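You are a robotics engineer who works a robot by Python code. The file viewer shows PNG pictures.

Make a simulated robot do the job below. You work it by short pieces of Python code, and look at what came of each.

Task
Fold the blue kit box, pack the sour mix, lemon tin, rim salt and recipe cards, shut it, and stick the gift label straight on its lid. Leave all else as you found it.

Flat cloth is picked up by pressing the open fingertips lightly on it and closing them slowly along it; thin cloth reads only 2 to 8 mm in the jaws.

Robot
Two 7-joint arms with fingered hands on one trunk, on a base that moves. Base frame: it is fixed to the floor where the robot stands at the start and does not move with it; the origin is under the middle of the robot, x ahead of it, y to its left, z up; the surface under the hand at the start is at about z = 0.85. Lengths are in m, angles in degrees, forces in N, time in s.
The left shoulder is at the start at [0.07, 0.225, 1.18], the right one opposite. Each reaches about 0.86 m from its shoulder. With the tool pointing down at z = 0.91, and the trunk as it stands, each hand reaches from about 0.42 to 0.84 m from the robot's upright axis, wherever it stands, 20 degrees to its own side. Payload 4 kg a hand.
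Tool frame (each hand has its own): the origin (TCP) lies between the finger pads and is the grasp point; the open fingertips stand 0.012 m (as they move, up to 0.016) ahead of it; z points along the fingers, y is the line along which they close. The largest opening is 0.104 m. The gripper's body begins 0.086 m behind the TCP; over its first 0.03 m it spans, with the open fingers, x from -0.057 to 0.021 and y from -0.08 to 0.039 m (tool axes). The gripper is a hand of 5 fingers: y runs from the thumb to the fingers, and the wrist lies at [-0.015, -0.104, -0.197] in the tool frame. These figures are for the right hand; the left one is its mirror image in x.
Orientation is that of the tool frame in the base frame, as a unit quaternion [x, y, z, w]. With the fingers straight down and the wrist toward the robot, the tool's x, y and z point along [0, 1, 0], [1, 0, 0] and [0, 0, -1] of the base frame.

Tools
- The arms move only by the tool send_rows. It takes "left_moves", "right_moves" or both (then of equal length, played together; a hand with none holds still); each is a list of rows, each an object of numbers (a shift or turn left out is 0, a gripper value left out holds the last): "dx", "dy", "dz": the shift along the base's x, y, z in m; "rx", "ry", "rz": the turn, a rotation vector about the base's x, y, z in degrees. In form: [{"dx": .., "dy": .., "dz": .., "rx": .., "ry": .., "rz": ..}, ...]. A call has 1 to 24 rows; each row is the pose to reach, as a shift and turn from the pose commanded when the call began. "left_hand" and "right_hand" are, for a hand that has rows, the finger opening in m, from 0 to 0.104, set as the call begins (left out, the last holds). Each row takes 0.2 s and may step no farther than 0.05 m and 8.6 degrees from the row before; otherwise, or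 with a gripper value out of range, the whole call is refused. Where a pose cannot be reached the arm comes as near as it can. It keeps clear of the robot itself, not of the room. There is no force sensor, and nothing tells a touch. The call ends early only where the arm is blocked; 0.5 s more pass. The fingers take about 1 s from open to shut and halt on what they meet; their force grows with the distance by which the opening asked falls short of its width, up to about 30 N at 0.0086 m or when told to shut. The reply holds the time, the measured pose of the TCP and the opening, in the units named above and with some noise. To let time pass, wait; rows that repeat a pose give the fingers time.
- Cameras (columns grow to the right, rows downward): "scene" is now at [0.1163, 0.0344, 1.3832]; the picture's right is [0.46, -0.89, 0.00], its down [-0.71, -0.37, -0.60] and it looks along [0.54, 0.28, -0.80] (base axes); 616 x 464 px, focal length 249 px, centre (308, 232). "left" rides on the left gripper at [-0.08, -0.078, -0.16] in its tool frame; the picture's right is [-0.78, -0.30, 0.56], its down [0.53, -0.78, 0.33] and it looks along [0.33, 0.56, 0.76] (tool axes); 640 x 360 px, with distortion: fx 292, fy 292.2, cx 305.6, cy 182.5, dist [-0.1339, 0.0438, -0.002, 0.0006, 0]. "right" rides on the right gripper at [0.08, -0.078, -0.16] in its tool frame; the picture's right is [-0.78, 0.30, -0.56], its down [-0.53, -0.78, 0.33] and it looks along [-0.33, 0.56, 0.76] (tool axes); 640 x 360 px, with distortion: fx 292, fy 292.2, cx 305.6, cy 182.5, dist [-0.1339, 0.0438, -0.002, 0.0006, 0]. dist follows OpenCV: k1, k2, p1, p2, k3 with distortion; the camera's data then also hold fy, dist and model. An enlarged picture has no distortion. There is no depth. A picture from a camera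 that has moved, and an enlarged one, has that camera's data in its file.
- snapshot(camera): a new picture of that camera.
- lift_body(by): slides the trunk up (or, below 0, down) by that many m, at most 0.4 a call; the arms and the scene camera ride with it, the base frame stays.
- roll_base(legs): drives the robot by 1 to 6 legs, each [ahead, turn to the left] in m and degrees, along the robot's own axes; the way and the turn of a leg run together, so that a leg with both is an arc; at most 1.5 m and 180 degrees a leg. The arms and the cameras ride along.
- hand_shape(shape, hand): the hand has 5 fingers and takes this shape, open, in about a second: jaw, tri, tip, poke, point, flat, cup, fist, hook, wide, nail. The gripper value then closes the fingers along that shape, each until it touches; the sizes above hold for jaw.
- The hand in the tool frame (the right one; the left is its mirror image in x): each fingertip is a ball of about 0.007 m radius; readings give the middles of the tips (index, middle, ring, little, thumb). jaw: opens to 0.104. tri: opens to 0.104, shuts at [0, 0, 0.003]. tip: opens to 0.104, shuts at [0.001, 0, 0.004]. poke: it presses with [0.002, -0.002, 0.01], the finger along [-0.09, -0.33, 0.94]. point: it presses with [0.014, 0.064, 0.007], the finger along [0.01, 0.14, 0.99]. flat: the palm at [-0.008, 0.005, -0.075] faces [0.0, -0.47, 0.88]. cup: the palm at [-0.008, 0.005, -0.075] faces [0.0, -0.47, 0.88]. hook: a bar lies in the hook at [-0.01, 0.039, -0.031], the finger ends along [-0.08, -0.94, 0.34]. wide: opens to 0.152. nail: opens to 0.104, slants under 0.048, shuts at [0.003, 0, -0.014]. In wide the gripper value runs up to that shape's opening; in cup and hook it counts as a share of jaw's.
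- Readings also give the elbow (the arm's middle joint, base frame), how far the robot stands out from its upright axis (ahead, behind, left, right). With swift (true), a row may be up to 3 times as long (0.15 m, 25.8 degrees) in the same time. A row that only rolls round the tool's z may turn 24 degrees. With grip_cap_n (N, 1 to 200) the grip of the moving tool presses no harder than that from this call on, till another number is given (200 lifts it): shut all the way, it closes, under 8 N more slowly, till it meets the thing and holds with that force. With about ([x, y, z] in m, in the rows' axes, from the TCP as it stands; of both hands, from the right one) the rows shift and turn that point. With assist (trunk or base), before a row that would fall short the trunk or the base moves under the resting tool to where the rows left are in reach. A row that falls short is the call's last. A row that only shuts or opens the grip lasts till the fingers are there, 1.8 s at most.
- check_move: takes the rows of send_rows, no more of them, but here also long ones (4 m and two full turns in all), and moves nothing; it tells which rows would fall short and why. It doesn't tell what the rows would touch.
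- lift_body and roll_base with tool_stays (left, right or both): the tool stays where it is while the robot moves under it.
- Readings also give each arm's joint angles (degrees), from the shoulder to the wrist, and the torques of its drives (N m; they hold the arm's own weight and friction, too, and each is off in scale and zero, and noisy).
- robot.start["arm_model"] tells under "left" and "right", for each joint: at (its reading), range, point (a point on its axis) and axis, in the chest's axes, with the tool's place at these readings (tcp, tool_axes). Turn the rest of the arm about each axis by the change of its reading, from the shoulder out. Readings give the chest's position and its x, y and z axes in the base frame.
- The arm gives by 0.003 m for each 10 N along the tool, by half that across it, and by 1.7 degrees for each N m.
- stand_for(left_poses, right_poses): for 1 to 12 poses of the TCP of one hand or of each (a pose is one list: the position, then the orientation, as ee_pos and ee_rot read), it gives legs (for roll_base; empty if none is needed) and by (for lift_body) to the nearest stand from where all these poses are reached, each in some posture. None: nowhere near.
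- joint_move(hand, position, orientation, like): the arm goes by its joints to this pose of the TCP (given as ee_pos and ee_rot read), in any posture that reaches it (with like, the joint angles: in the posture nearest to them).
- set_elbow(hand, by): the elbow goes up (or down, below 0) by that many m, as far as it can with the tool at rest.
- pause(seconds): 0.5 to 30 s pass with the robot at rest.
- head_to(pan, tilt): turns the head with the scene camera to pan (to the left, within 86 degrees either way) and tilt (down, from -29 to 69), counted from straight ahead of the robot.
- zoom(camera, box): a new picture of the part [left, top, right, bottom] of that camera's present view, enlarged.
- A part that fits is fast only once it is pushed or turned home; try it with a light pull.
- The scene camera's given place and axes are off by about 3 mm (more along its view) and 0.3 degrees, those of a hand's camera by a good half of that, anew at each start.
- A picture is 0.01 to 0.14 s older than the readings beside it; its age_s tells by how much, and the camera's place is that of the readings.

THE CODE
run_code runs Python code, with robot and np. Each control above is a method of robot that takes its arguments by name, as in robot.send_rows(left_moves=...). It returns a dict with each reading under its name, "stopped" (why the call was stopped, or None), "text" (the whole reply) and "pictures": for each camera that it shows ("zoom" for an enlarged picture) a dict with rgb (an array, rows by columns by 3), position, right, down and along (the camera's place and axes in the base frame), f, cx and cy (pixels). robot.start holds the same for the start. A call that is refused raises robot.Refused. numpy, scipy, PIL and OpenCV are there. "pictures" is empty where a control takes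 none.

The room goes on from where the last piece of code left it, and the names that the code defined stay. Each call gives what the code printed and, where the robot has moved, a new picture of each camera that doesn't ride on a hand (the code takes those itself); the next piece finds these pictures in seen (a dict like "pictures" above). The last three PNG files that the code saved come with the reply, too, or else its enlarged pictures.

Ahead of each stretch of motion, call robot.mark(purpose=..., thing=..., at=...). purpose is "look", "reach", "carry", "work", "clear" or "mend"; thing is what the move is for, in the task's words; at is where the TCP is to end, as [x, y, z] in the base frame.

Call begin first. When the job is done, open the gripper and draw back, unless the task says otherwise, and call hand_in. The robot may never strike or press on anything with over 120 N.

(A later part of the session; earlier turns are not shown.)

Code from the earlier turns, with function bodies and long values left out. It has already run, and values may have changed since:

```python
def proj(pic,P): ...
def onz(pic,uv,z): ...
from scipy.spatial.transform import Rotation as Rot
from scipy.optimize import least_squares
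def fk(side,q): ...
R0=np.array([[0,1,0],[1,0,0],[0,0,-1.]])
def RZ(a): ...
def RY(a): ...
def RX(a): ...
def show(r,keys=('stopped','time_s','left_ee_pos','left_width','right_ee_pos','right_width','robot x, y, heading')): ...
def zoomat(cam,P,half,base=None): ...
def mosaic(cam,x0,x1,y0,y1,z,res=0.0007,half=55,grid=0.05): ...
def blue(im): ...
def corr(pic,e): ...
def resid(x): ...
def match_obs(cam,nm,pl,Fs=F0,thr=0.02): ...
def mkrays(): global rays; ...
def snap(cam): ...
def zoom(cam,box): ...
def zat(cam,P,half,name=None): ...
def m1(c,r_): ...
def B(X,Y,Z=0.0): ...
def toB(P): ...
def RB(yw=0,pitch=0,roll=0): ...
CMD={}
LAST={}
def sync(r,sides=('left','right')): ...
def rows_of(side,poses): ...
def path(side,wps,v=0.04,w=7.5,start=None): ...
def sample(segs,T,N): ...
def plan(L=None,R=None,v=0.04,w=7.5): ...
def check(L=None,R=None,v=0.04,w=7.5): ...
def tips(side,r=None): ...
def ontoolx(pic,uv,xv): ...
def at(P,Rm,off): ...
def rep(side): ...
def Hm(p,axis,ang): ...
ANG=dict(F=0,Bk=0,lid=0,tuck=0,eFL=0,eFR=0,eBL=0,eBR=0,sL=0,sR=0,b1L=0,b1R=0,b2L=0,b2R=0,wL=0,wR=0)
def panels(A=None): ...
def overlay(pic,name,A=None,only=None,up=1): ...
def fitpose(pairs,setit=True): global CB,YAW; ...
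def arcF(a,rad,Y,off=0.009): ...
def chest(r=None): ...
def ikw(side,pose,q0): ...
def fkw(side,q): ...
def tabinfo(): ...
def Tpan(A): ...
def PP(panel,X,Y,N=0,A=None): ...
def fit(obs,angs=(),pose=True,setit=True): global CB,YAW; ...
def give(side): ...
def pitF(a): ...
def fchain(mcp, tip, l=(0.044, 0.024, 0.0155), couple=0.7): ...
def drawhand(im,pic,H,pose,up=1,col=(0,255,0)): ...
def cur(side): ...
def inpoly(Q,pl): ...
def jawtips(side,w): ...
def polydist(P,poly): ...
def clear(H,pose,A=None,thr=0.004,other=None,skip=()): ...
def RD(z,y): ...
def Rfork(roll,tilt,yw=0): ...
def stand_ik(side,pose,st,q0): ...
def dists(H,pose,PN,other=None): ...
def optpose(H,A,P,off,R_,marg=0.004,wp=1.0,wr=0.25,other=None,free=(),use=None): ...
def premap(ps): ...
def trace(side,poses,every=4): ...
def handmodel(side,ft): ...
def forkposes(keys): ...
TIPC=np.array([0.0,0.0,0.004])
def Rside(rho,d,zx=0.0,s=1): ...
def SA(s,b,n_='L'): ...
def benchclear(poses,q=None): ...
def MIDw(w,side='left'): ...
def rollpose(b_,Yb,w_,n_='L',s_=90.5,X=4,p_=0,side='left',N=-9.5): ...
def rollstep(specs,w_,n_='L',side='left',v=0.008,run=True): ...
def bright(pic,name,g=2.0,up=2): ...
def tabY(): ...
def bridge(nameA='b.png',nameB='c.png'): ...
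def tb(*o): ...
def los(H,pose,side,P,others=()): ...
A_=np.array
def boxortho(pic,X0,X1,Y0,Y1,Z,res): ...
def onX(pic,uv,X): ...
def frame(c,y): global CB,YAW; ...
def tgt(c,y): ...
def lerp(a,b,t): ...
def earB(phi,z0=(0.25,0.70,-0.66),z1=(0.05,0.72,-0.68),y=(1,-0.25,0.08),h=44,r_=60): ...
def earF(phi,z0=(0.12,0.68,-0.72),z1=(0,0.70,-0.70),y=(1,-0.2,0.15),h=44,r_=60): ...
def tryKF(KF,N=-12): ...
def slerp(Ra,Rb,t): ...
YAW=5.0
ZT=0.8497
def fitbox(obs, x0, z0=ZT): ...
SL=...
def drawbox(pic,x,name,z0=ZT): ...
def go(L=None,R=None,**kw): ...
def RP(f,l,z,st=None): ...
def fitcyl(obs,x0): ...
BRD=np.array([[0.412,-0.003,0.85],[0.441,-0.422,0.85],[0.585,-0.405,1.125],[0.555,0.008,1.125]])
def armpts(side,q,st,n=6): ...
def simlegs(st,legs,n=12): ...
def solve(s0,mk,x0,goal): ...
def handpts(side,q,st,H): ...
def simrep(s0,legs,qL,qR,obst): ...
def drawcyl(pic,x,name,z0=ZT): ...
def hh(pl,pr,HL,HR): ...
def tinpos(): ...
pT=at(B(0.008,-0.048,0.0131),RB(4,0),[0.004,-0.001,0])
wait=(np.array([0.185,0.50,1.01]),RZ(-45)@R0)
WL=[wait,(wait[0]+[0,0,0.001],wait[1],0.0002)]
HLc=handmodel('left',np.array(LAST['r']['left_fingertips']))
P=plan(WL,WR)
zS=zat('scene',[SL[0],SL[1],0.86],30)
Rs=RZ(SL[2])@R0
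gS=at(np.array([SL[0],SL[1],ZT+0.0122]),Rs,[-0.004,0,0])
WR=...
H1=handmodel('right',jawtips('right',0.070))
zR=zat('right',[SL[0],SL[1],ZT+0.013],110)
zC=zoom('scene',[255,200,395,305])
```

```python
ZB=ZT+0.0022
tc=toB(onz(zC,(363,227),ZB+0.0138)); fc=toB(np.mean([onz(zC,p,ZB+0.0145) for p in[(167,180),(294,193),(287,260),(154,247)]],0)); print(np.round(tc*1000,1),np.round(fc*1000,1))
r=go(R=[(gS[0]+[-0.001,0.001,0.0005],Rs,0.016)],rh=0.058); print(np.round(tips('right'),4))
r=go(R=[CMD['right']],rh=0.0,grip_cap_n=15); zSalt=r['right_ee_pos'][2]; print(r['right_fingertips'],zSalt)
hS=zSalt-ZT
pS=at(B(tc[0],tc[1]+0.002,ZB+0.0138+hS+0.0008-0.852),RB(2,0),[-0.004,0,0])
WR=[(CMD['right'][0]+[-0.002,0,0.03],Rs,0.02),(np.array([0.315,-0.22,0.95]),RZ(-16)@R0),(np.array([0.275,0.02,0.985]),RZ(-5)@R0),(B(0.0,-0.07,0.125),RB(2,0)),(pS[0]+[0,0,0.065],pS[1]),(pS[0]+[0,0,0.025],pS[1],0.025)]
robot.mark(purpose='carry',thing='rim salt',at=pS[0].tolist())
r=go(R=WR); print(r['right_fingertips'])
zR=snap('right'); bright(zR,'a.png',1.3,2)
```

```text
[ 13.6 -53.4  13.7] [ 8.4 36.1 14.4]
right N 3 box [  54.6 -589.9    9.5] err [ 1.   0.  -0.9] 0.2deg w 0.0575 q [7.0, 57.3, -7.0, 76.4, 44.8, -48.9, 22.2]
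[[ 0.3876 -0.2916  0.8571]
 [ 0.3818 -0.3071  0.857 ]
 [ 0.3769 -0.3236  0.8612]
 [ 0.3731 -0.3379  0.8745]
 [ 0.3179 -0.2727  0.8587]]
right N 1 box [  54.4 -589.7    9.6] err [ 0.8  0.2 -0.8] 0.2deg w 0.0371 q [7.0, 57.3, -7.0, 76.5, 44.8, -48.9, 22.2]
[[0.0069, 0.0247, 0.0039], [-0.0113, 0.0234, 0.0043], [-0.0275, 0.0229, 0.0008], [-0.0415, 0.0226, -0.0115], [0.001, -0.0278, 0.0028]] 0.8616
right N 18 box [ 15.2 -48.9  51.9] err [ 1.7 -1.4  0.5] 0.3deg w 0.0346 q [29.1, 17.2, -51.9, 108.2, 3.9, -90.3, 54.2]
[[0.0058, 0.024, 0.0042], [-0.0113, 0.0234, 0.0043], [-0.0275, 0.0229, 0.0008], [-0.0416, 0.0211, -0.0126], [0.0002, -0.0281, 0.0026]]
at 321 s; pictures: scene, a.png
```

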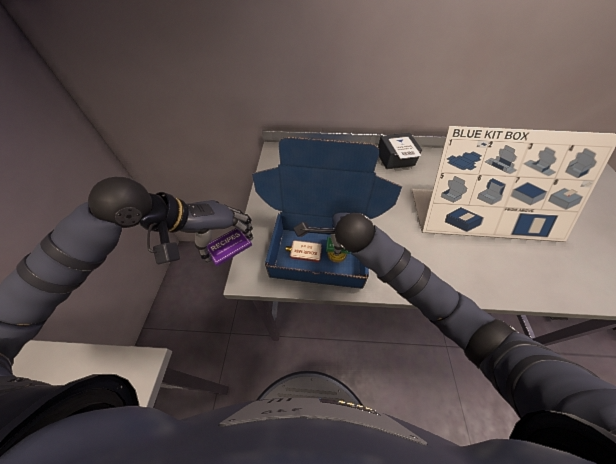

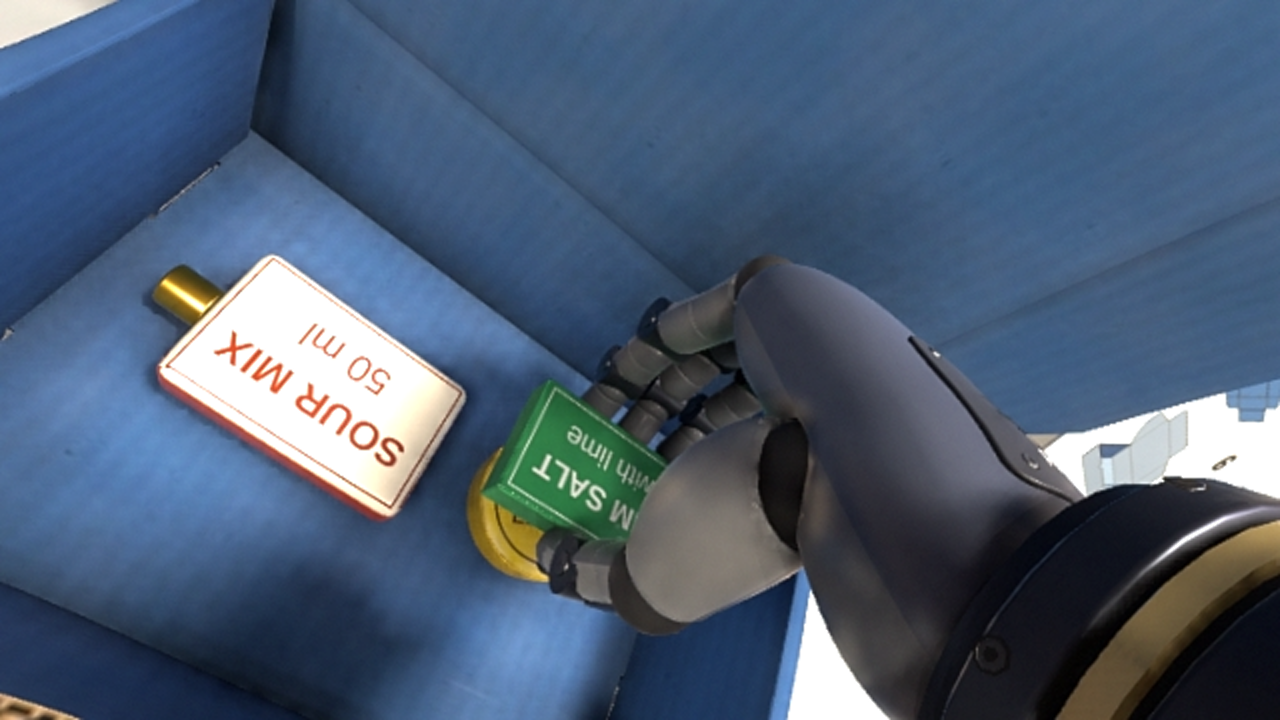

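```python
r=go(R=[(pS[0]+[-0.001,0.0005,0],pS[1],0.014)]); give('right')
r=go(R=[CMD['right']],rh=0.056)
zL=zoom('left',[200,90,440,310]); bright(zL,'b.png',1.3,2)
zz=zat('scene',CMD['left'][0],35); bright(zz,'a.png',1.3,2)
```

```text
right N 2 box [ 12.9 -47.4  28.2] err [ 0.4 -0.5  1.8] 0.3deg w 0.0347 q [27.9, 17.8, -53.5, 105.8, 2.6, -86.4, 55.8]
right give tool mm [-0.6  0.4 -1.8] rot tool deg [-0.24 -0.09 -0.06] box mm [ 0.4 -0.5  1.8]
right N 1 box [ 13.2 -47.6  24.8] err [ 0.7 -0.7 -1.6] 0.2deg w 0.0554 q [27.8, 17.9, -53.6, 105.7, 2.6, -86.3, 55.8]
at 324 s; pictures: scene, b.png, a.png
```

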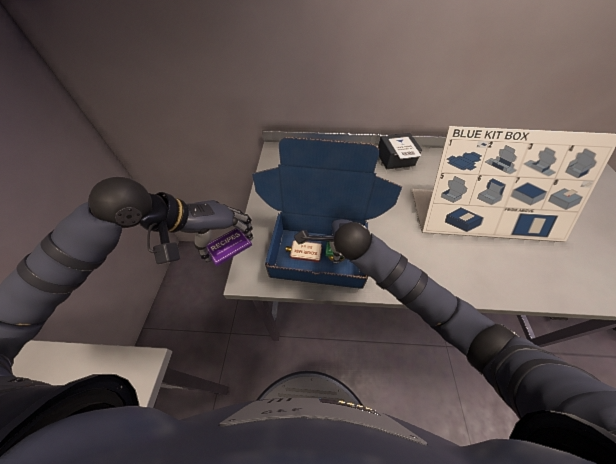

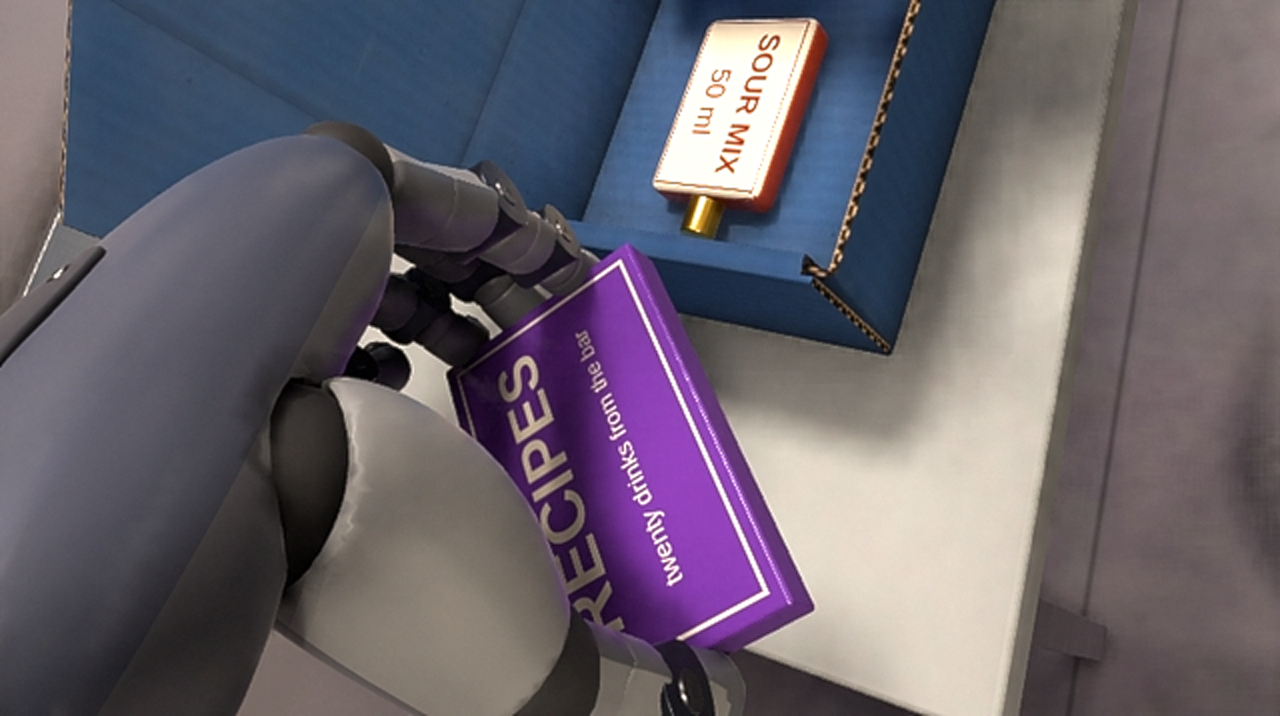

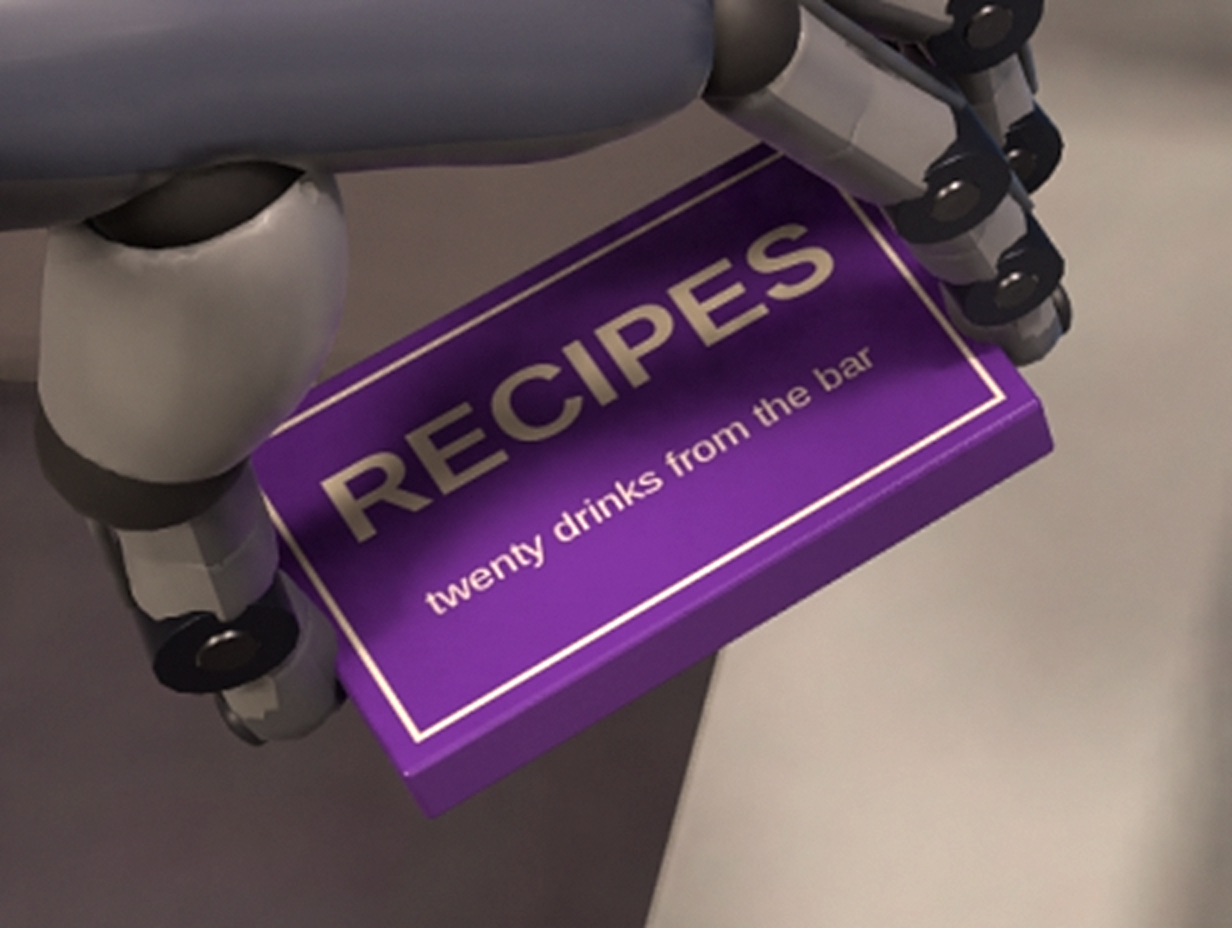

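```python
pl_=np.array(LAST['r']['left_ee_pos']); Rl_=Rot.from_quat(LAST['r']['left_ee_rot']).as_matrix()
# card frame: tool axes; top face at -z
obs=[(zL,(627,244),(-1,1,-1)),(zL,(795,603),(-1,-1,-1)),(zL,(815,607),(-1,-1,1)),(zL,(650,260),(-1,1,1)),(zL,(446,373),(1,1,-1)),(zz,(1040,402),(-1,1,-1)),(zz,(1053,448),(-1,1,1)),(zz,(407,775),(-1,-1,-1)),(zz,(433,818),(-1,-1,1))]
hs=np.array([0.0581,0.0874,0.0105])/2
def f(x):
    Rr=Rot.from_rotvec(np.radians(x[3:])).as_matrix(); o=[]
    for pic,uv,s in obs:
        P=pl_+Rl_@(x[:3]/1000+Rr@(hs*s)); o+=list((proj(pic,P)[0][0]-A_(uv)/2)/pic['f']*np.linalg.norm(P-pic['position'])*1000)
    return np.array(o)
s=least_squares(f,np.zeros(6)); xc=s.x; print(np.round(xc,1),np.round(s.fun,1))
```

```text
[ 5.6  3.5  7.1  0.3  0.3 -1.5] [-0.2 -0.4 -0.7 -0.2 -0.4 -0.1 -0.2 -0.2 -0.2  0.4 -0.1  0.5  0.1  0.3
  0.   0.6 -0.1  0.4]
at 324 s; pictures: none, as the robot has not moved
```

```python
pC=at(B(0.008,0.043,0.0144+0.0124+0.0012),RB(-88.5,0),[0.0056,0.0035,0])
WL=[(CMD['left'][0]+[0.0,-0.004,0.0],CMD['left'][1],0.001),(B(-0.012,0.075,0.135),RB(-82,0)),(pC[0]+[0,0,0.07],pC[1],0.03),(pC[0]+[0,0,0.022],pC[1],0.025)]
def RT(pitch,yw=0): return RB(yw,pitch)
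hov=at(PP('tuck',392.6+28,0,0),RT(12),TIPC)
WR=[(CMD['right'][0]+[0,0,0.03],CMD['right'][1],0.02),(B(0.0,-0.06,0.12),RB(2,0)),(B(-0.01,-0.09,0.26),RB(5,8)),(B(0.03,-0.04,0.345),RT(12)),hov]
HLc=handmodel('left',np.array(LAST['r']['left_fingertips'])); H1=handmodel('right',jawtips('right',0.056))
P=plan(WL,WR); print([round(float(hh(a,b,HLc,H1)),3) for a,b in zip(P['left'],P['right'])])
for p in P['right']:
    c=clear(H1,p,{},0.014,skip=('base',))
    if c: print(np.round(toB(p[0])*1000),c)
HL2=handmodel('left',jawtips('left',0.096))
for p in P['left']+[pC]:
    c=clear(HL2,p,{},0.014,skip=('base',))
    if c: print('L',np.round(toB(p[0])*1000),c)
rr=check(L=WL,R=WR); trace('left',WL+[pC],1); trace('right',WR,1)
```

```text
[0.09, 0.097, 0.116, 0.136, 0.144, 0.151, 0.154, 0.149, 0.129, 0.129, 0.131, 0.129, 0.133]
L [ 2. 46. 97.] iL:t3=12
L [ 2. 46. 74.] iL:t3=5 iL:t2=8 sL:t3=12 sL:t2=13
L [ 2. 46. 50.] iL:t3=3 iL:t2=3 sL:t3=10 sL:t2=10 eFL:t3=11 eFL:t2=11 eBL:t2=12 eBL:t3=13
L [ 2. 46. 28.] iL:t3=3 iL:t2=3 iL:t1=7 eFL:t3=10 eFL:t2=10 sL:t3=10 sL:t2=10 eBL:t3=11
13 rows; every row is in reach
left fingertips at the last pose, as now bent (base frame): [[0.279, 0.3, 0.899], [0.296, 0.301, 0.899], [0.313, 0.302, 0.903], [0.328, 0.306, 0.917], [0.28, 0.397, 0.899]]
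right fingertips at the last pose, as now bent (base frame): [[0.424, 0.314, 1.196], [0.425, 0.297, 1.197], [0.424, 0.28, 1.2], [0.423, 0.266, 1.212], [0.354, 0.306, 1.183]]
0 [ 15.  52. -16. 132.  64. -78.  -3.] 0.0
1 [ 39.  27. -36. 103.  71. -87. -37.] 0.0
2 [ 40.  22. -40.  93.  70. -85. -46.] 0.0
3 [ 37.  22. -42.  89.  68. -80. -51.] 0.0
4 [ 35.  21. -42.  87.  68. -78. -53.] 0.0
0 [ 30.  18. -52. 109.   5. -91.  55.] 0.0
1 [  33.   18.  -49.  118.    9. -102.   53.] 0.0
2 [  56.   29.  -52.  131.   29. -111.   64.] 0.0
3 [  81.   22.  -64.  118.   40. -111.   76.] 0.0
4 [  83.   15.  -67.   99.   37. -100.   70.] 0.0
at 324 s; pictures: scene
```

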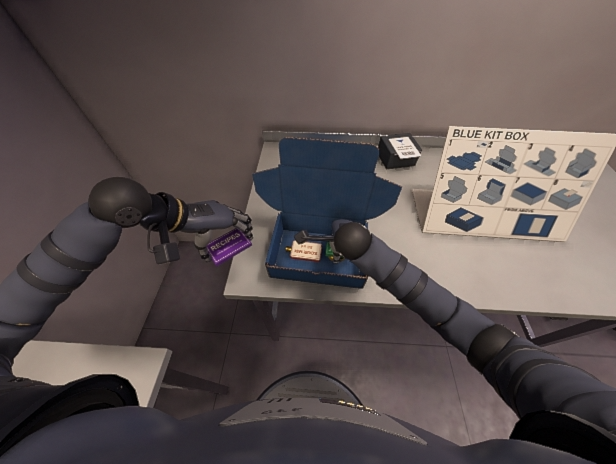

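```python
pC=at(B(0.008,0.041,0.0144+0.0124+0.0015),RB(-88.5,0),[0.0056,0.0035,0])
WL=[(CMD['left'][0]+[0.0,-0.003,0.0],CMD['left'][1],0.001),(B(-0.012,0.070,0.135),RB(-82,0)),(pC[0]+[0,0,0.075],pC[1],0.03),(pC[0]+[0,0,0.018],pC[1],0.022)]
WR=[(CMD['right'][0]+[0,0,0.03],CMD['right'][1],0.02),(B(0.0,-0.06,0.12),RB(2,0)),(B(0.0,-0.18,0.25),RB(8,14))]
rr=check(L=WL,R=WR); assert 'every row' in rr['text']
robot.mark(purpose='carry',thing='recipe cards',at=pC[0].tolist())
r=go(L=WL,R=WR)
zL=snap('left'); bright(zL,'b.png',1.3,2)
zC=zoom('scene',[255,200,395,305]); bright(zC,'c.png',1.5,2)
```

```text
12 rows; every row is in reach
left fingertips at the last pose, as now bent (base frame): [[0.279, 0.298, 0.895], [0.296, 0.299, 0.895], [0.313, 0.3, 0.899], [0.328, 0.304, 0.913], [0.28, 0.395, 0.896]]
right fingertips at the last pose, as now bent (base frame): [[0.321, 0.136, 1.106], [0.325, 0.119, 1.107], [0.326, 0.102, 1.11], [0.327, 0.088, 1.122], [0.254, 0.118, 1.09]]
left N 12 box [ 2.9 45.1 46.6] err [0.6 0.7 0.3] 0.1deg w 0.0807 q [37.5, 23.1, -44.2, 89.7, 69.8, -78.2, -50.2]
right N 12 box [   0.3 -178.4  251.1] err [0.3 1.6 1.1] 0.2deg w 0.0554 q [34.2, 38.4, -27.9, 138.5, 26.7, -99.2, 43.6]
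at 327 s; pictures: scene, b.png, c.png
```

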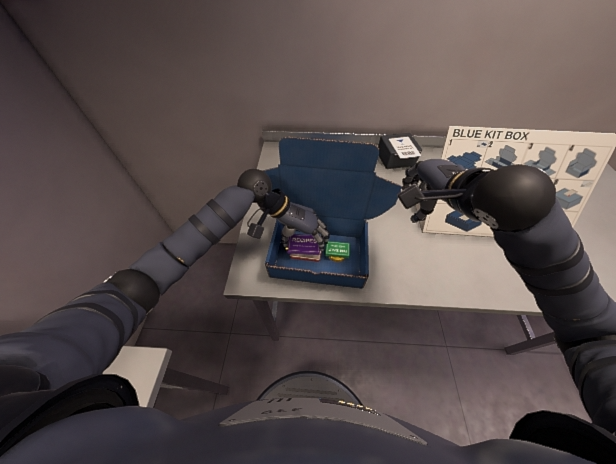

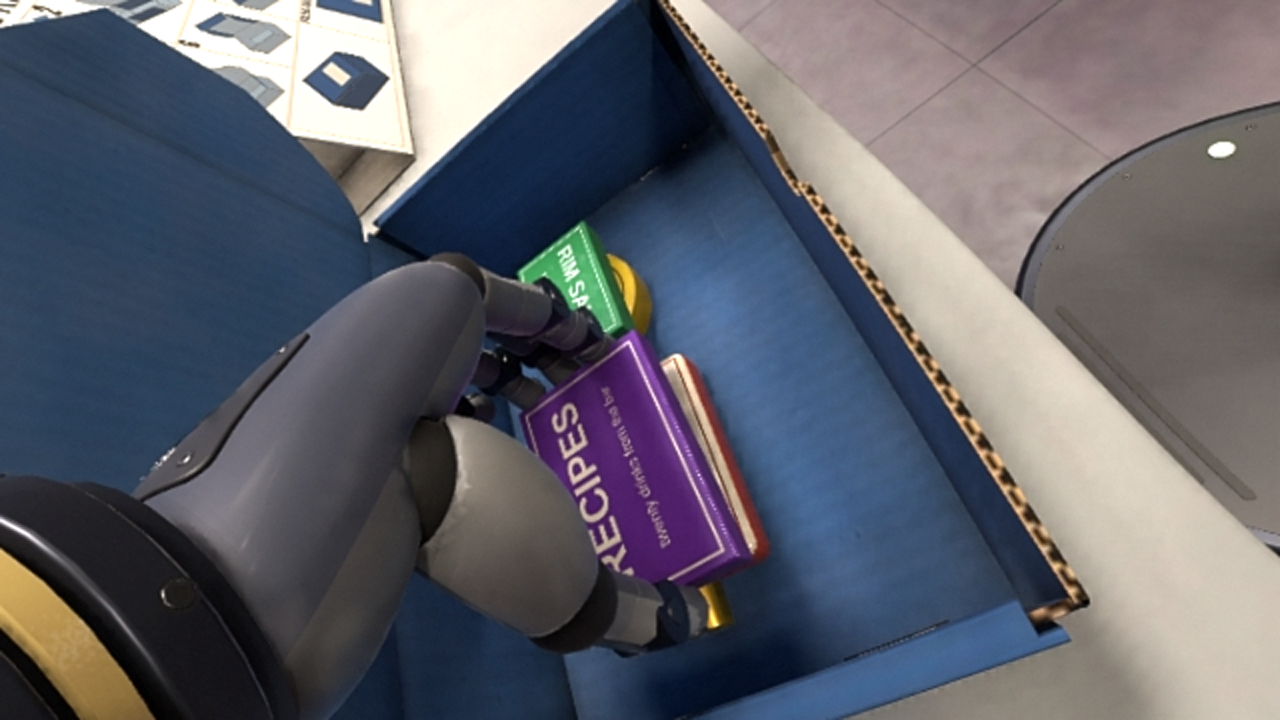

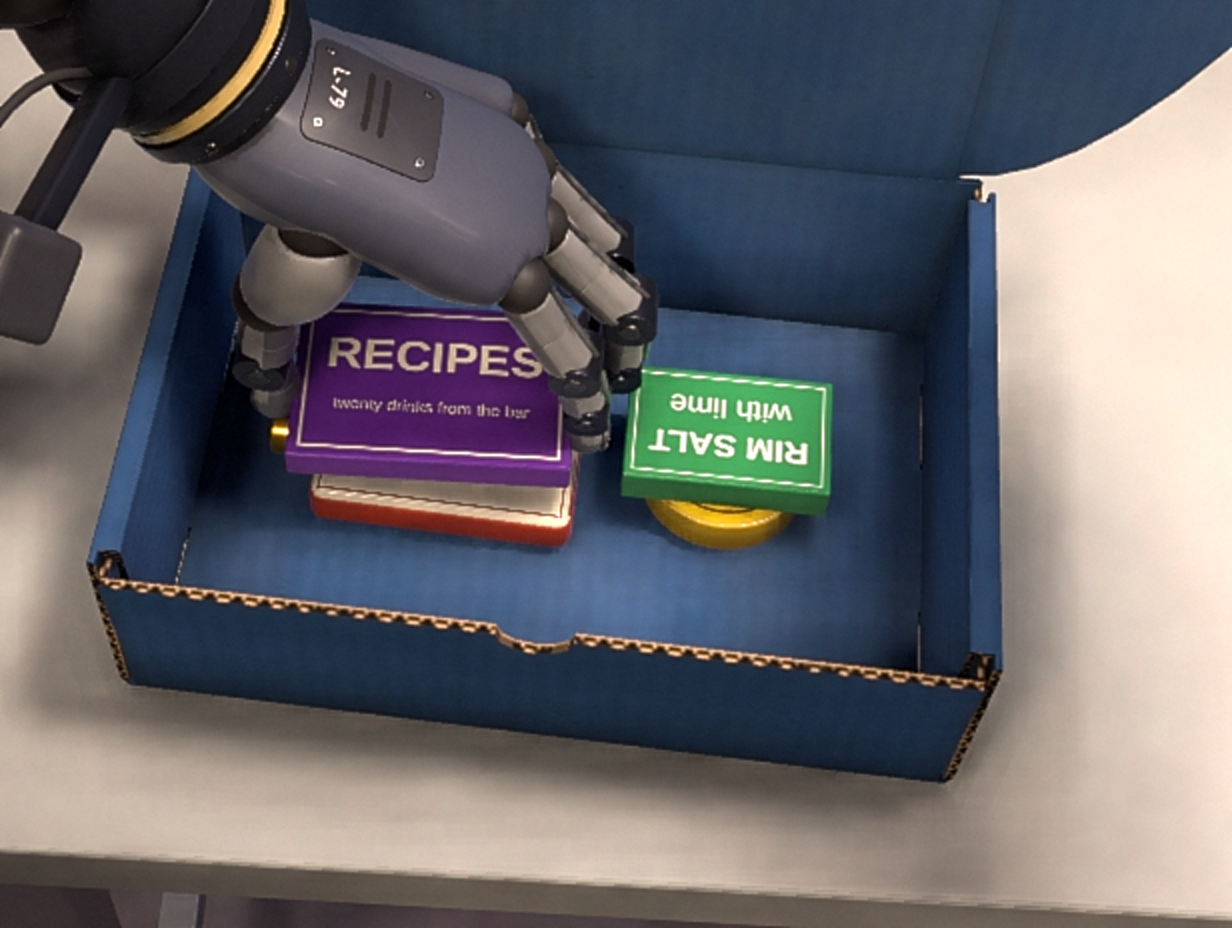

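```python
r=go(L=[(pC[0]+[0,0,-0.0005],pC[1],0.012)]); give('left')
r=go(L=[CMD['left']],lh=0.095)
def wingpose(n_,phi,psi,A,u=112,h=45,el=52,dth=0):
    sg=1 if n_=='L' else -1
    A={**A,'w'+n_:phi}; P=PP('w'+n_,160+u,sg*(115+h),0,A)
    T=Tpan({**A,'w'+n_:psi})['w'+n_][:3,:3]; e=np.radians(el+dth)
    z=T@[-np.sin(e),-sg*np.cos(e),0]; y=T@[0,0,-1]
    return at(P,RD(z,y),TIPC),A
ANG.update(Bk=84,lid=3.8,F=84)
KW=[(0,0,84,3.8,0),(12,20,84,3.8,0),(25,32,84,4,0),(45,46,84,4,0),(70,60,85,4,0),(96,72,86,4,0),(97,72,88,16,0),(96,72,89,28,2),(95,72,89,39,5)]
HP={s_:handmodel(s_,jawtips(s_,0.002)) for s_ in('left','right')}
qL=[15,45,-10,120,50,-70,-30]; qR=LAST['r']['right_joint angles']
for phi,psi,bk,ld,dth in KW:
    A={'Bk':bk,'lid':ld,'tuck':62,'wL':phi,'wR':phi}
    pr_,_=wingpose('R',phi,psi,A,dth=dth); pl_,_=wingpose('L',phi,psi,A,dth=dth)
    qR,e=ikw('right',pr_,qR); qL,e2=ikw('left',pl_,qL)
    print(phi,ld,np.round(toB(pr_[0])*1000),'z',np.round(RZ(-YAW)@pr_[1][:,2],2),np.round(qR),round(e,1),np.round(qL),round(e2,1),'hh %.3f'%hh(pl_,pr_,HP['left'],HP['right']),clear(HP['right'],pr_,A,0.012,skip=('wR',)),'| wing',clear(HP['right'],pr_,A,0.004,skip=[k for k in panels(A) if k!='wR']))
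```

```text
left N 2 box [ 1.  44.7 30. ] err [-1.3  0.3  2.2] 0.4deg w 0.0818 q [36.3, 22.8, -44.6, 88.1, 69.4, -76.4, -52.0]
left give tool mm [-1.3 -0.4 -2.2] rot tool deg [-0.35  0.11 -0.05] box mm [-1.3  0.4  2.2]
left N 1 box [ 0.9 45.4 28.7] err [-1.4  1.   0.9] 0.2deg w 0.0963 q [36.3, 22.7, -44.7, 87.9, 69.2, -76.4, -52.1]
0 3.8 [  95. -162.  192.] z [-0.03  0.62 -0.79] [ 27.  27. -10. 107.  50. -78.  40.] 0.0 [ 30.  21.  -7. 100.  51. -82.  30.] 0.0 hh 0.296  | wing wR:i3=0 wR:m3=0 wR:t3=0 wR:r3=1
12 3.8 [  85. -161.  193.] z [ 0.18  0.58 -0.8 ] [ 22.  22. -11. 118.  26. -84.  60.] 0.0 [ 24.  17.  -7. 113.  29. -84.  49.] 0.0 hh 0.287  | wing wR:r3=-3 wR:m3=-2 wR:i3=0 wR:t3=0
25 4 [  74. -158.  193.] z [ 0.3   0.52 -0.8 ] [ 20.  18. -14. 123.  11. -90.  71.] 0.0 [ 21.  13.  -9. 119.  14. -88.  60.] 0.0 hh 0.242  | wing wR:r3=-2 wR:m3=-1 wR:i3=0 wR:t3=0
45 4 [  61. -149.  194.] z [ 0.42  0.43 -0.8 ] [ 20.  12. -21. 126.  -7. -98.  82.] 0.0 [ 19.   7. -15. 124.  -4. -94.  71.] 0.0 hh 0.180  | wing wR:r3=0 wR:i3=0 wR:m3=0 wR:t3=0
70 4 [  47. -132.  193.] z [ 0.52  0.31 -0.8 ] [  20.    5.  -30.  125.  -26. -106.   92.] 0.0 [  18.    2.  -23.  124.  -24. -100.   82.] 0.0 hh 0.108  | wing wR:i3=-1 wR:t3=0 wR:m3=1
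96 4 [  41. -111.  193.] z [ 0.59  0.19 -0.79] [  21.   -3.  -34.  119.  -42. -111.   98.] 0.0 [  19.   -4.  -30.  120.  -39. -105.   92.] 0.0 hh 0.027  | wing wR:i3=-3 wR:t3=-1 wR:m3=3 wR:t2=4
97 16 [  11. -110.  178.] z [ 0.76  0.19 -0.62] [  10.    4.  -43.  124.  -51. -100.  113.] 0.0 [  7.   4. -38. 126. -47. -92. 107.] 0.0 hh 0.025  | wing wR:i3=-3 wR:t3=-1 wR:m3=3 wR:t2=3
96 28 [ -11. -111.  159.] z [ 0.87  0.18 -0.47] [  4.  11. -50. 123. -62. -93. 129.] 0.0 [ -1.  11. -43. 125. -58. -82. 124.] 0.0 hh 0.023  | wing wR:i3=-3 wR:t3=-1 wR:m3=3
95 39 [ -24. -112.  140.] z [ 0.92  0.17 -0.34] [  1.  14. -55. 118. -71. -90. 142.] 0.0 [ -4.  15. -47. 120. -69. -78. 139.] 0.0 hh 0.020  | wing wR:i3=-3 wR:t3=-1 wR:m3=3
at 329 s; pictures: scene
```

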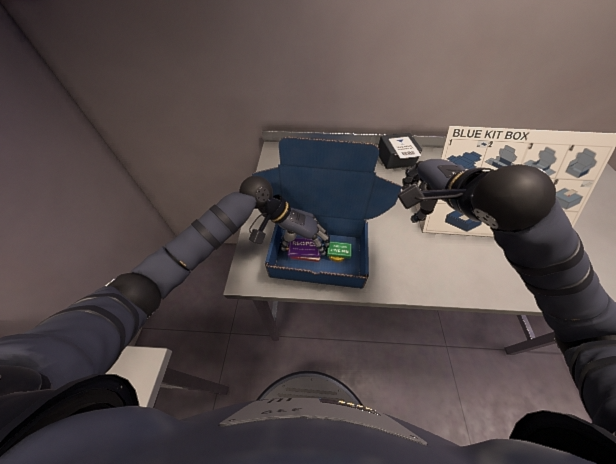

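```python
def wingpose(n_,phi,lead,lagx,A,u=112,h=45,el=45):
    sg=1 if n_=='L' else -1
    A={**A,'w'+n_:phi}; P=PP('w'+n_,160+u,sg*(115+h),0,A)
    T=Tpan({**A,'w'+n_:phi+lead})['w'+n_][:3,:3]; e=np.radians(el)
    z=T@[-np.sin(e),-sg*np.cos(e),0]; y=T@[0,0,-1]
    return at(P,RD(z,y)@RX(lagx),TIPC)
def tryW(KW,**kw):
    qL=[15,45,-10,120,50,-70,-30]; qR=LAST['r']['right_joint angles']; out=[]
    for phi,lead,lagx,bk,ld,el in KW:
        A={'Bk':bk,'lid':ld,'tuck':62,'wL':phi,'wR':phi}
        pr_=wingpose('R',phi,lead,lagx,A,el=el,**kw); pl_=wingpose('L',phi,lead,lagx,A,el=el,**kw); out.append((pl_,pr_,A))
        qR,e=ikw('right',pr_,qR); qL,e2=ikw('left',pl_,qL)
        print(phi,ld,np.round(toB(pr_[0])*1000),'wrY',round(toB(pr_[0]+pr_[1]@[-0.015,-0.104,-0.197])[1]*1000),np.round(qR).astype(int),round(e,1),np.round(qL).astype(int),round(e2,1),'hh %.3f'%hh(pl_,pr_,HP['left'],HP['right']),clear(HP['right'],pr_,A,0.015,skip=('wR',)),'|',clear(HP['right'],pr_,A,0.003,skip=[k for k in panels(A) if k!='wR']))
    return out
KW=[(0,0,0,84,3.8,42),(12,8,0,84,3.8,42),(25,6,0,84,4,42),(45,0,5,84,4,42),(70,-4,15,85,4,42),(96,-6,23,86,4,42),(97,-6,23,88,16,46),(96,-6,23,89,28,52),(95,-6,23,89,39,58)]
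o=tryW(KW)
```

```text
0 3.8 [  95. -163.  192.] wrY -319 [ 23  25  -4 105  56 -74  37] 0.0 [ 28  24  -6  97  61 -75  30] 0.0 hh 0.297  | wR:i3=0 wR:m3=0 wR:t3=0 wR:r3=1
12 3.8 [  84. -162.  192.] wrY -273 [ 16  17  -3 118  30 -76  56] 0.0 [ 19  18  -3 113  37 -75  51] 0.0 hh 0.297  | wR:r3=-2 wR:m3=-1 wR:i3=0 wR:t3=0
25 4 [  74. -158.  193.] wrY -239 [ 12  12  -6 125  14 -79  66] 0.0 [ 15  13  -5 120  21 -77  60] 0.0 hh 0.288  | wR:r3=-2 wR:m3=-1 wR:i3=0 wR:t3=0
45 4 [  61. -149.  193.] wrY -203 [ 11   6  -9 128   0 -85  74] 0.0 [ 14   8  -8 125   7 -83  70] 0.0 hh 0.257  | wR:i3=0 wR:m3=0 wR:t3=0 wR:r3=1
70 4 [  46. -133.  193.] wrY -157 [ 10  -3 -15 130 -17 -91  85] 0.0 [ 12  -1 -12 128  -9 -90  82] 0.0 hh 0.214  | wR:t3=-1 wR:i3=-1 wR:m3=0 wR:t2=3 wR:r3=3
96 4 [  40. -112.  192.] wrY -93 [  9 -12 -23 126 -39 -95 102] 0.0 [ 10 -10 -20 126 -31 -93  98] 0.0 hh 0.106  | wR:t3=-2 wR:i3=-2 wR:t2=-2 wR:m3=0
97 16 [  11. -111.  178.] wrY -89 [ -3  -6 -29 130 -45 -82 114] 0.0 [ -2  -5 -25 130 -37 -78 108] 0.0 hh 0.099  | wR:i3=-2 wR:t3=-1 wR:t2=-1 wR:m3=0
96 28 [ -11. -112.  159.] wrY -93 [-11   0 -33 130 -51 -71 125] 0.0 [-11   1 -27 131 -42 -65 118] 0.0 hh 0.106  | wR:i3=-2 wR:t3=-1 wR:m3=0 wR:t2=0
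95 39 [ -24. -113.  140.] wrY -96 [-16   4 -34 127 -59 -63 136] 0.0 [-17   4 -27 129 -49 -54 128] 0.0 hh 0.112 tuck:t1=12 sR:l3=13 | wR:i3=-2 wR:t3=-1 wR:m3=0 wR:t2=0
at 329 s; pictures: none, as the robot has not moved
```

```python
A0={'tuck':0,'wL':0,'wR':0}
gL=wingpose('L',0,0,0,A0,el=42); hovL=(gL[0]-gL[1][:,2]*0.055,gL[1])
hov=at(PP('tuck',392.6+26,0,0),RB(0,8),TIPC)
W1=[(CMD['left'][0]+[0,0,0.035],CMD['left'][1],0.02),(B(0.0,0.05,0.115),RB(-85,3))]
W2=[(B(0.015,0.17,0.19),slerp(RB(-85,3),hovL[1],0.55)),(hovL[0]+RZ(YAW)@[-0.03,0.012,0.005],slerp(RB(-85,3),hovL[1],0.92)),hovL]
WR=[(B(0.02,-0.10,0.335),RB(4,12)),hov]
robot.mark(purpose='clear',thing='recipe cards',at=W1[-1][0].tolist())
r=go(L=W1)
HL2=handmodel('left',jawtips('left',0.045)); H1=handmodel('right',jawtips('right',0.04))
P=plan(W2,WR,v=0.02,w=4)
for a,b in zip(P['left'],P['right']):
    c=clear(HL2,a,A0,0.012); c2=clear(H1,b,A0,0.012)
    if c or c2: print(np.round(toB(a[0])*1000),c,'|',c2)
print(min(hh(a,b,HL2,H1) for a,b in zip(P['left'],P['right'])))
rr=check(L=W2,R=WR); trace('left',W2,1); trace('right',WR,1)
zC=zoom('scene',[240,125,420,300]); overlay(zC,'c.png',up=2)
```

```text
left N 4 box [ -1.3  49.9 115.3] err [-1.3 -0.2  0.3] 0.3deg w 0.094 q [39.7, 25.9, -39.8, 98.2, 73.0, -81.9, -41.4]
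[ 10. 132. 166.] wL:l2=12 wL:l1=12 | 
[ 11. 141. 172.] wL:l2=10 wL:l1=10 | 
[ 12. 150. 178.] wL:l2=10 wL:l1=10 | 
[ 14. 159. 183.] wL:l2=10 wL:l1=10 | 
[ 20. 174. 194.] wL:r2=12 | 
[ 25. 179. 199.] wL:r2=9 wL:r3=11 | 
[ 31. 184. 204.] wL:r3=8 wL:r2=8 wL:m2=12 | 
[ 37. 190. 209.] wL:m2=8 wL:m3=9 wL:r2=10 wL:r3=11 | 
[ 43. 195. 214.] wL:m2=8 wL:m3=8 | 
0.16138674592837063
13 rows; every row is in reach
left fingertips at the last pose, as now bent (base frame): [[0.427, 0.504, 1.081], [0.427, 0.516, 1.068], [0.426, 0.53, 1.058], [0.425, 0.553, 1.059], [0.317, 0.506, 1.081]]
right fingertips at the last pose, as now bent (base frame): [[0.418, 0.313, 1.192], [0.418, 0.296, 1.192], [0.418, 0.279, 1.196], [0.419, 0.265, 1.208], [0.348, 0.306, 1.183]]
0 [ 29.  39. -15. 102.  84. -77.  -6.] 0.0
1 [ 30.  40.  -9.  99.  78. -73.  25.] 0.0
2 [ 33.  36. -11.  96.  73. -71.  32.] 0.0
0 [  70.   30.  -52.  127.   39. -111.   65.] 0.0
1 [  83.   14.  -64.   98.   39. -103.   68.] 0.0
at 331 s; pictures: scene, c.png
```

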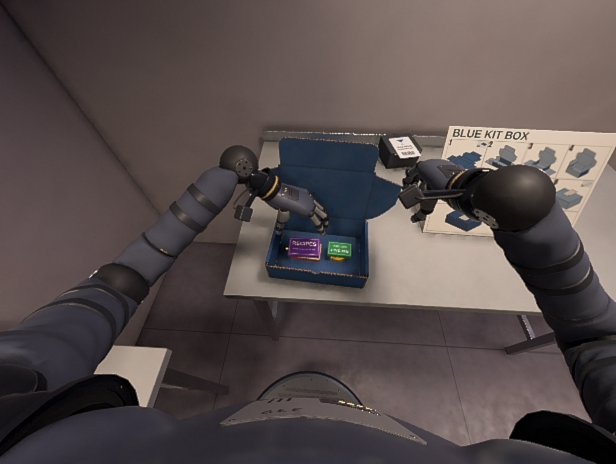

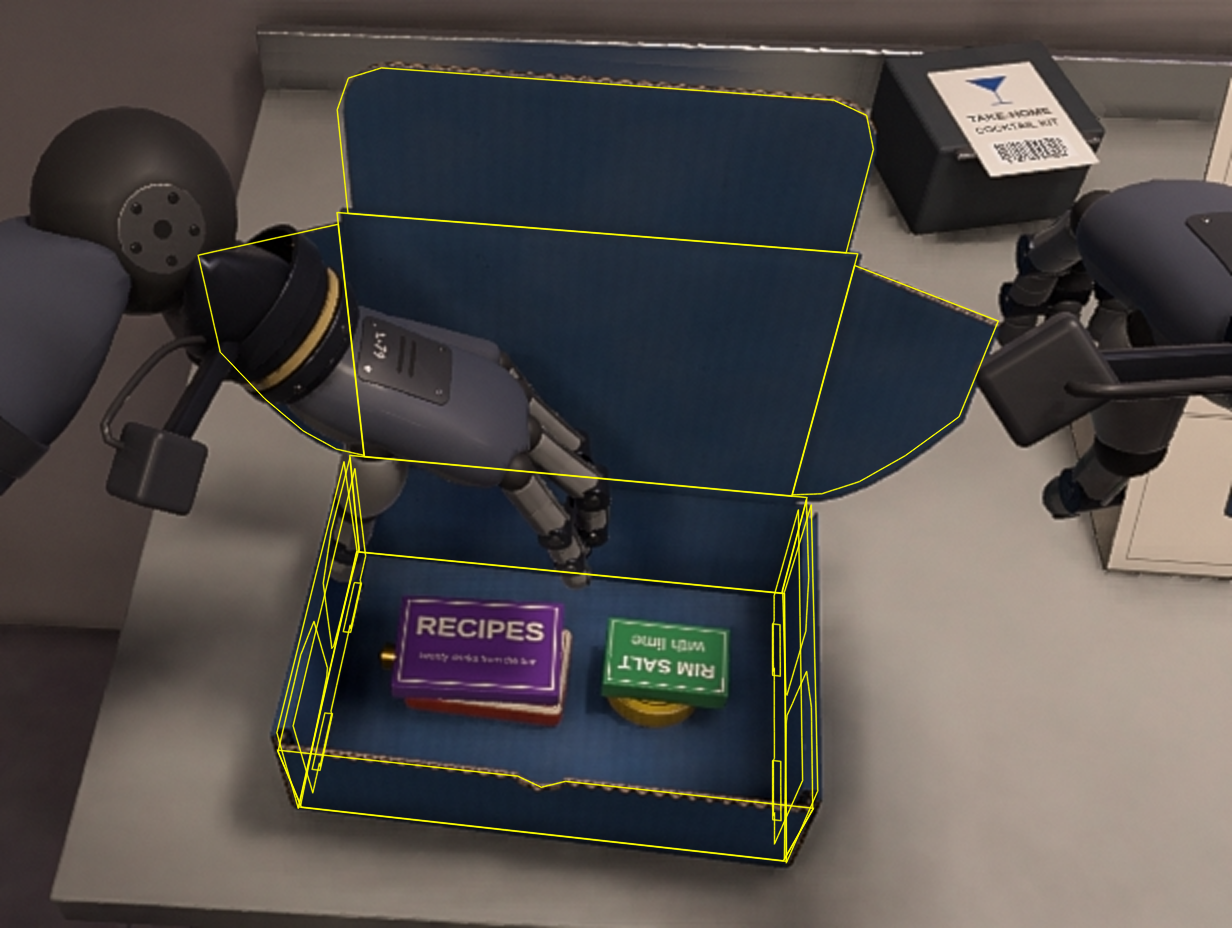

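```python
hovL=(gL[0]-gL[1][:,2]*0.068,gL[1])
W2=[(B(0.0,0.175,0.19),slerp(RB(-85,3),hovL[1],0.55)),(hovL[0]+RZ(YAW)@[-0.035,0.014,0.005],slerp(RB(-85,3),hovL[1],0.92)),hovL]
rr=check(L=W2,R=WR); assert 'every row' in rr['text']
robot.mark(purpose='reach',thing='tuck flap of the lid',at=PP('tuck',372,0,0).tolist())
r=go(L=W2,R=WR,lh=0.045,rh=0.04)
zR=snap('right'); overlay(zR,'a.png',up=2)
zL=snap('left'); overlay(zL,'b.png',up=2)
```

```text
13 rows; every row is in reach
left fingertips at the last pose, as now bent (base frame): [[0.427, 0.514, 1.09], [0.427, 0.525, 1.077], [0.427, 0.54, 1.067], [0.425, 0.562, 1.067], [0.317, 0.516, 1.09]]
right fingertips at the last pose, as now bent (base frame): [[0.418, 0.313, 1.192], [0.418, 0.296, 1.192], [0.418, 0.279, 1.196], [0.419, 0.265, 1.208], [0.348, 0.306, 1.183]]
left N 13 box [ 95.7 213.9 237.3] err [-0.8  0.4 -0.1] 0.2deg w 0.0445 q [33.3, 38.0, -11.3, 94.9, 74.7, -71.2, 32.0]
right N 13 box [1.005e+02 3.000e-01 3.389e+02] err [ 0.8  0.3 -0.8] 0.1deg w 0.0408 q [80.9, 13.4, -62.9, 97.5, 37.5, -103.4, 66.9]
at 335 s; pictures: scene, a.png, b.png
```

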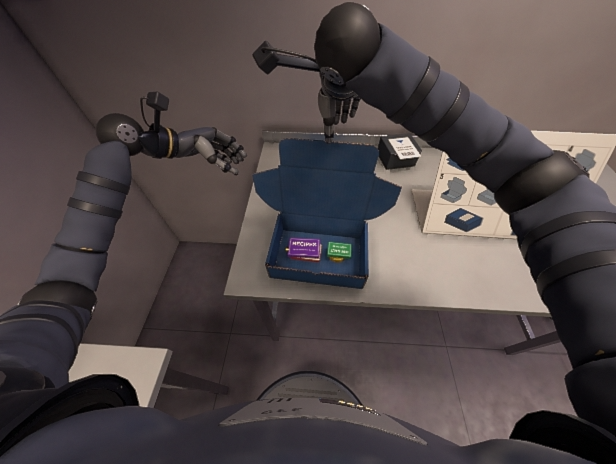

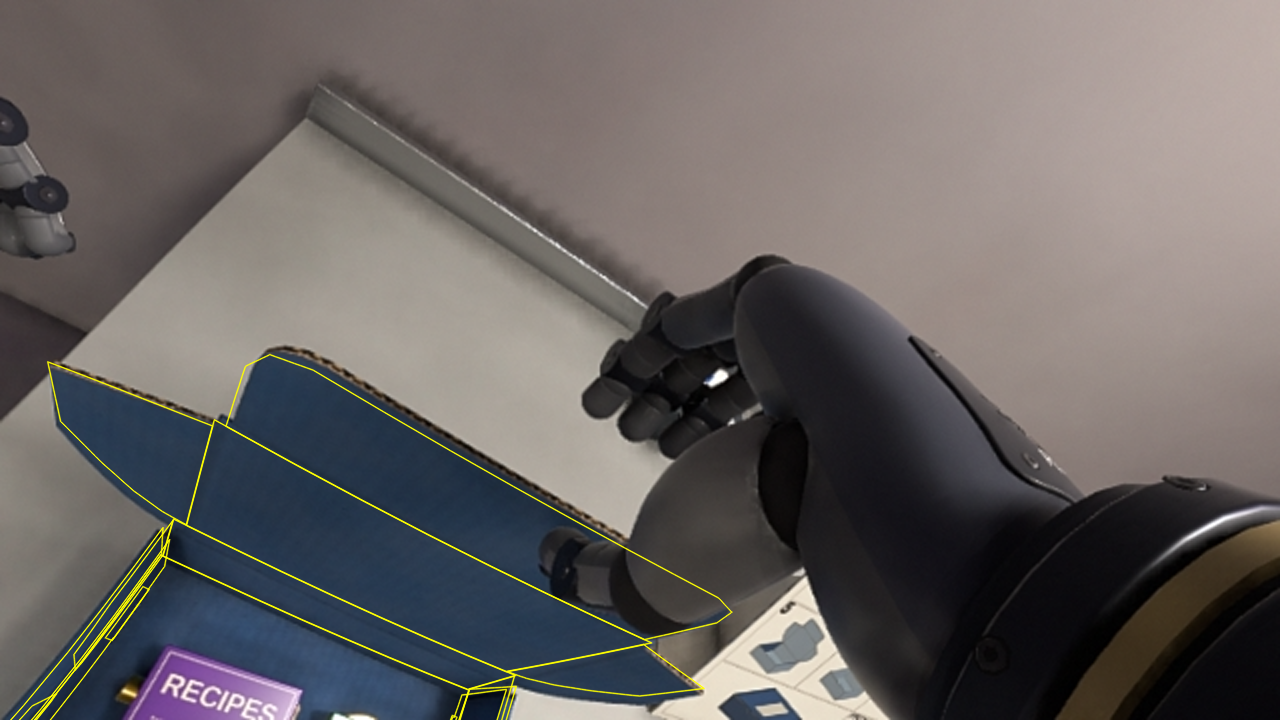

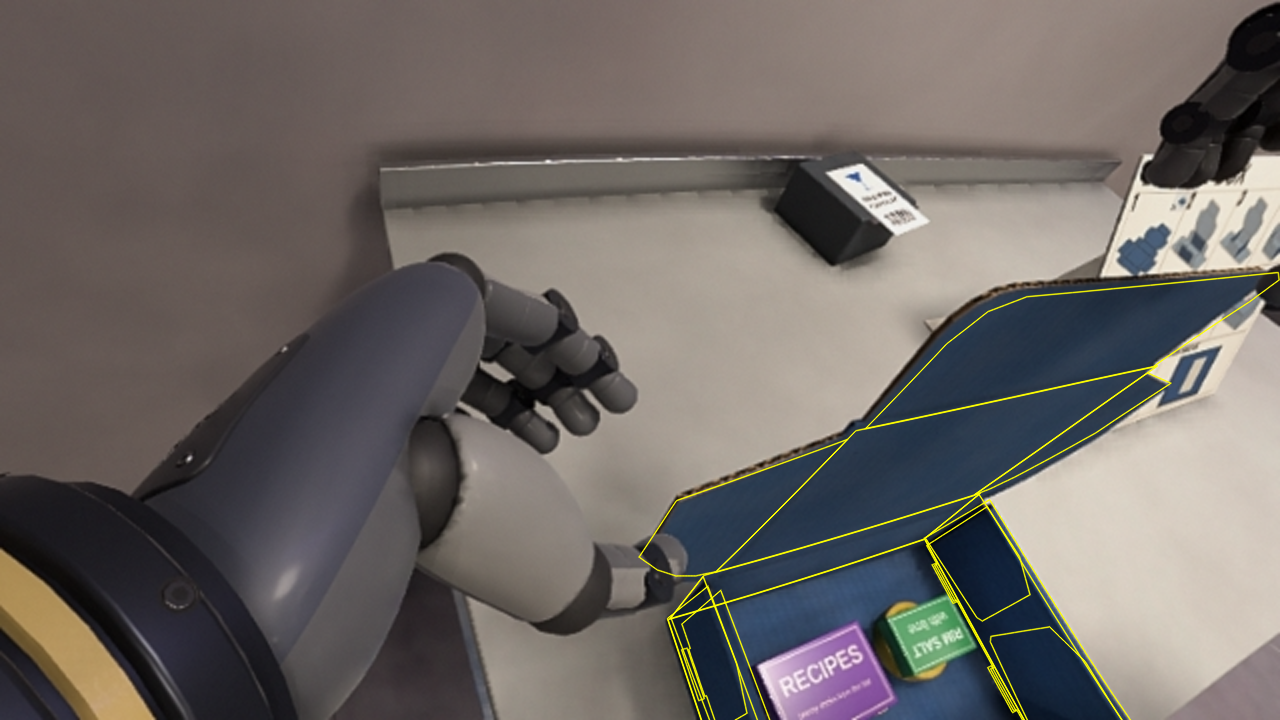

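```python
def tuckpose(phi,bk,ld,lead,r_=52,Y=0):
    A={'Bk':bk,'lid':ld,'tuck':phi}; return at(PP('tuck',320+r_,Y,0,A),RB(0,bk+ld-90+phi+lead),TIPC),A
KT=[(0,84,3.0,8),(14,84,6,16),(30,85,8,12),(50,86,10,2),(72,87,11.5,-10),(95,88,13,-24)]
q=LAST['r']['right_joint angles']; TP=[]
for k in KT:
    ps,A=tuckpose(*k); q,e=ikw('right',ps,q); TP.append(ps); print(k,np.round(toB(ps[0])*1000),np.round(q),round(e,1),clear(HP['right'],ps,A,0.004),'hh %.3f'%hh(CMD['left'],ps,HL2,HP['right']))
rr=check(R=TP)
```

```text
(0, 84, 3.0, 8) [101.  -0. 293.] [  77.   14.  -65.   97.   37. -101.   68.] 0.0 tuck:l3=-1 tuck:t3=0 tuck:r3=0 tuck:m3=0 tuck:i3=0 hh 0.154
(14, 84, 6, 16) [ 76.   0. 291.] [  73.   18.  -77.  115.   10. -101.   80.] 0.0 tuck:l3=-3 tuck:r3=-1 tuck:m3=-1 tuck:i3=-1 tuck:t3=0 hh 0.174
(30, 85, 8, 12) [ 49.   0. 284.] [  71.   18.  -88.  122.  -11. -106.   86.] 0.0 tuck:l3=-2 tuck:t3=0 tuck:r3=0 tuck:m3=0 tuck:i3=0 hh 0.196
(50, 86, 10, 2) [ 24.  -0. 268.] [  69.   17. -101.  122.  -31. -111.   91.] 0.0 tuck:t3=0 tuck:m3=0 tuck:i3=0 tuck:r3=1 tuck:l3=1 hh 0.196
(72, 87, 11.5, -10) [  8.  -0. 246.] [  61.   16. -107.  116.  -52. -111.   92.] 0.0 tuck:i3=0 tuck:m3=0 tuck:t3=0 tuck:r3=1 hh 0.197
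(95, 88, 13, -24) [  0.   0. 221.] [  55.   15. -111.  106.  -68. -111.   96.] 0.0 tuck:t3=-1 tuck:m3=-1 tuck:i3=-1 tuck:r3=2 tuck:t2=4 hh 0.198
12 rows; every row is in reach
right fingertips at the last pose, as now bent (base frame): [[0.291, 0.31, 1.099], [0.292, 0.293, 1.099], [0.289, 0.277, 1.1], [0.277, 0.262, 1.104], [0.283, 0.304, 1.045]]
at 335 s; pictures: scene
```

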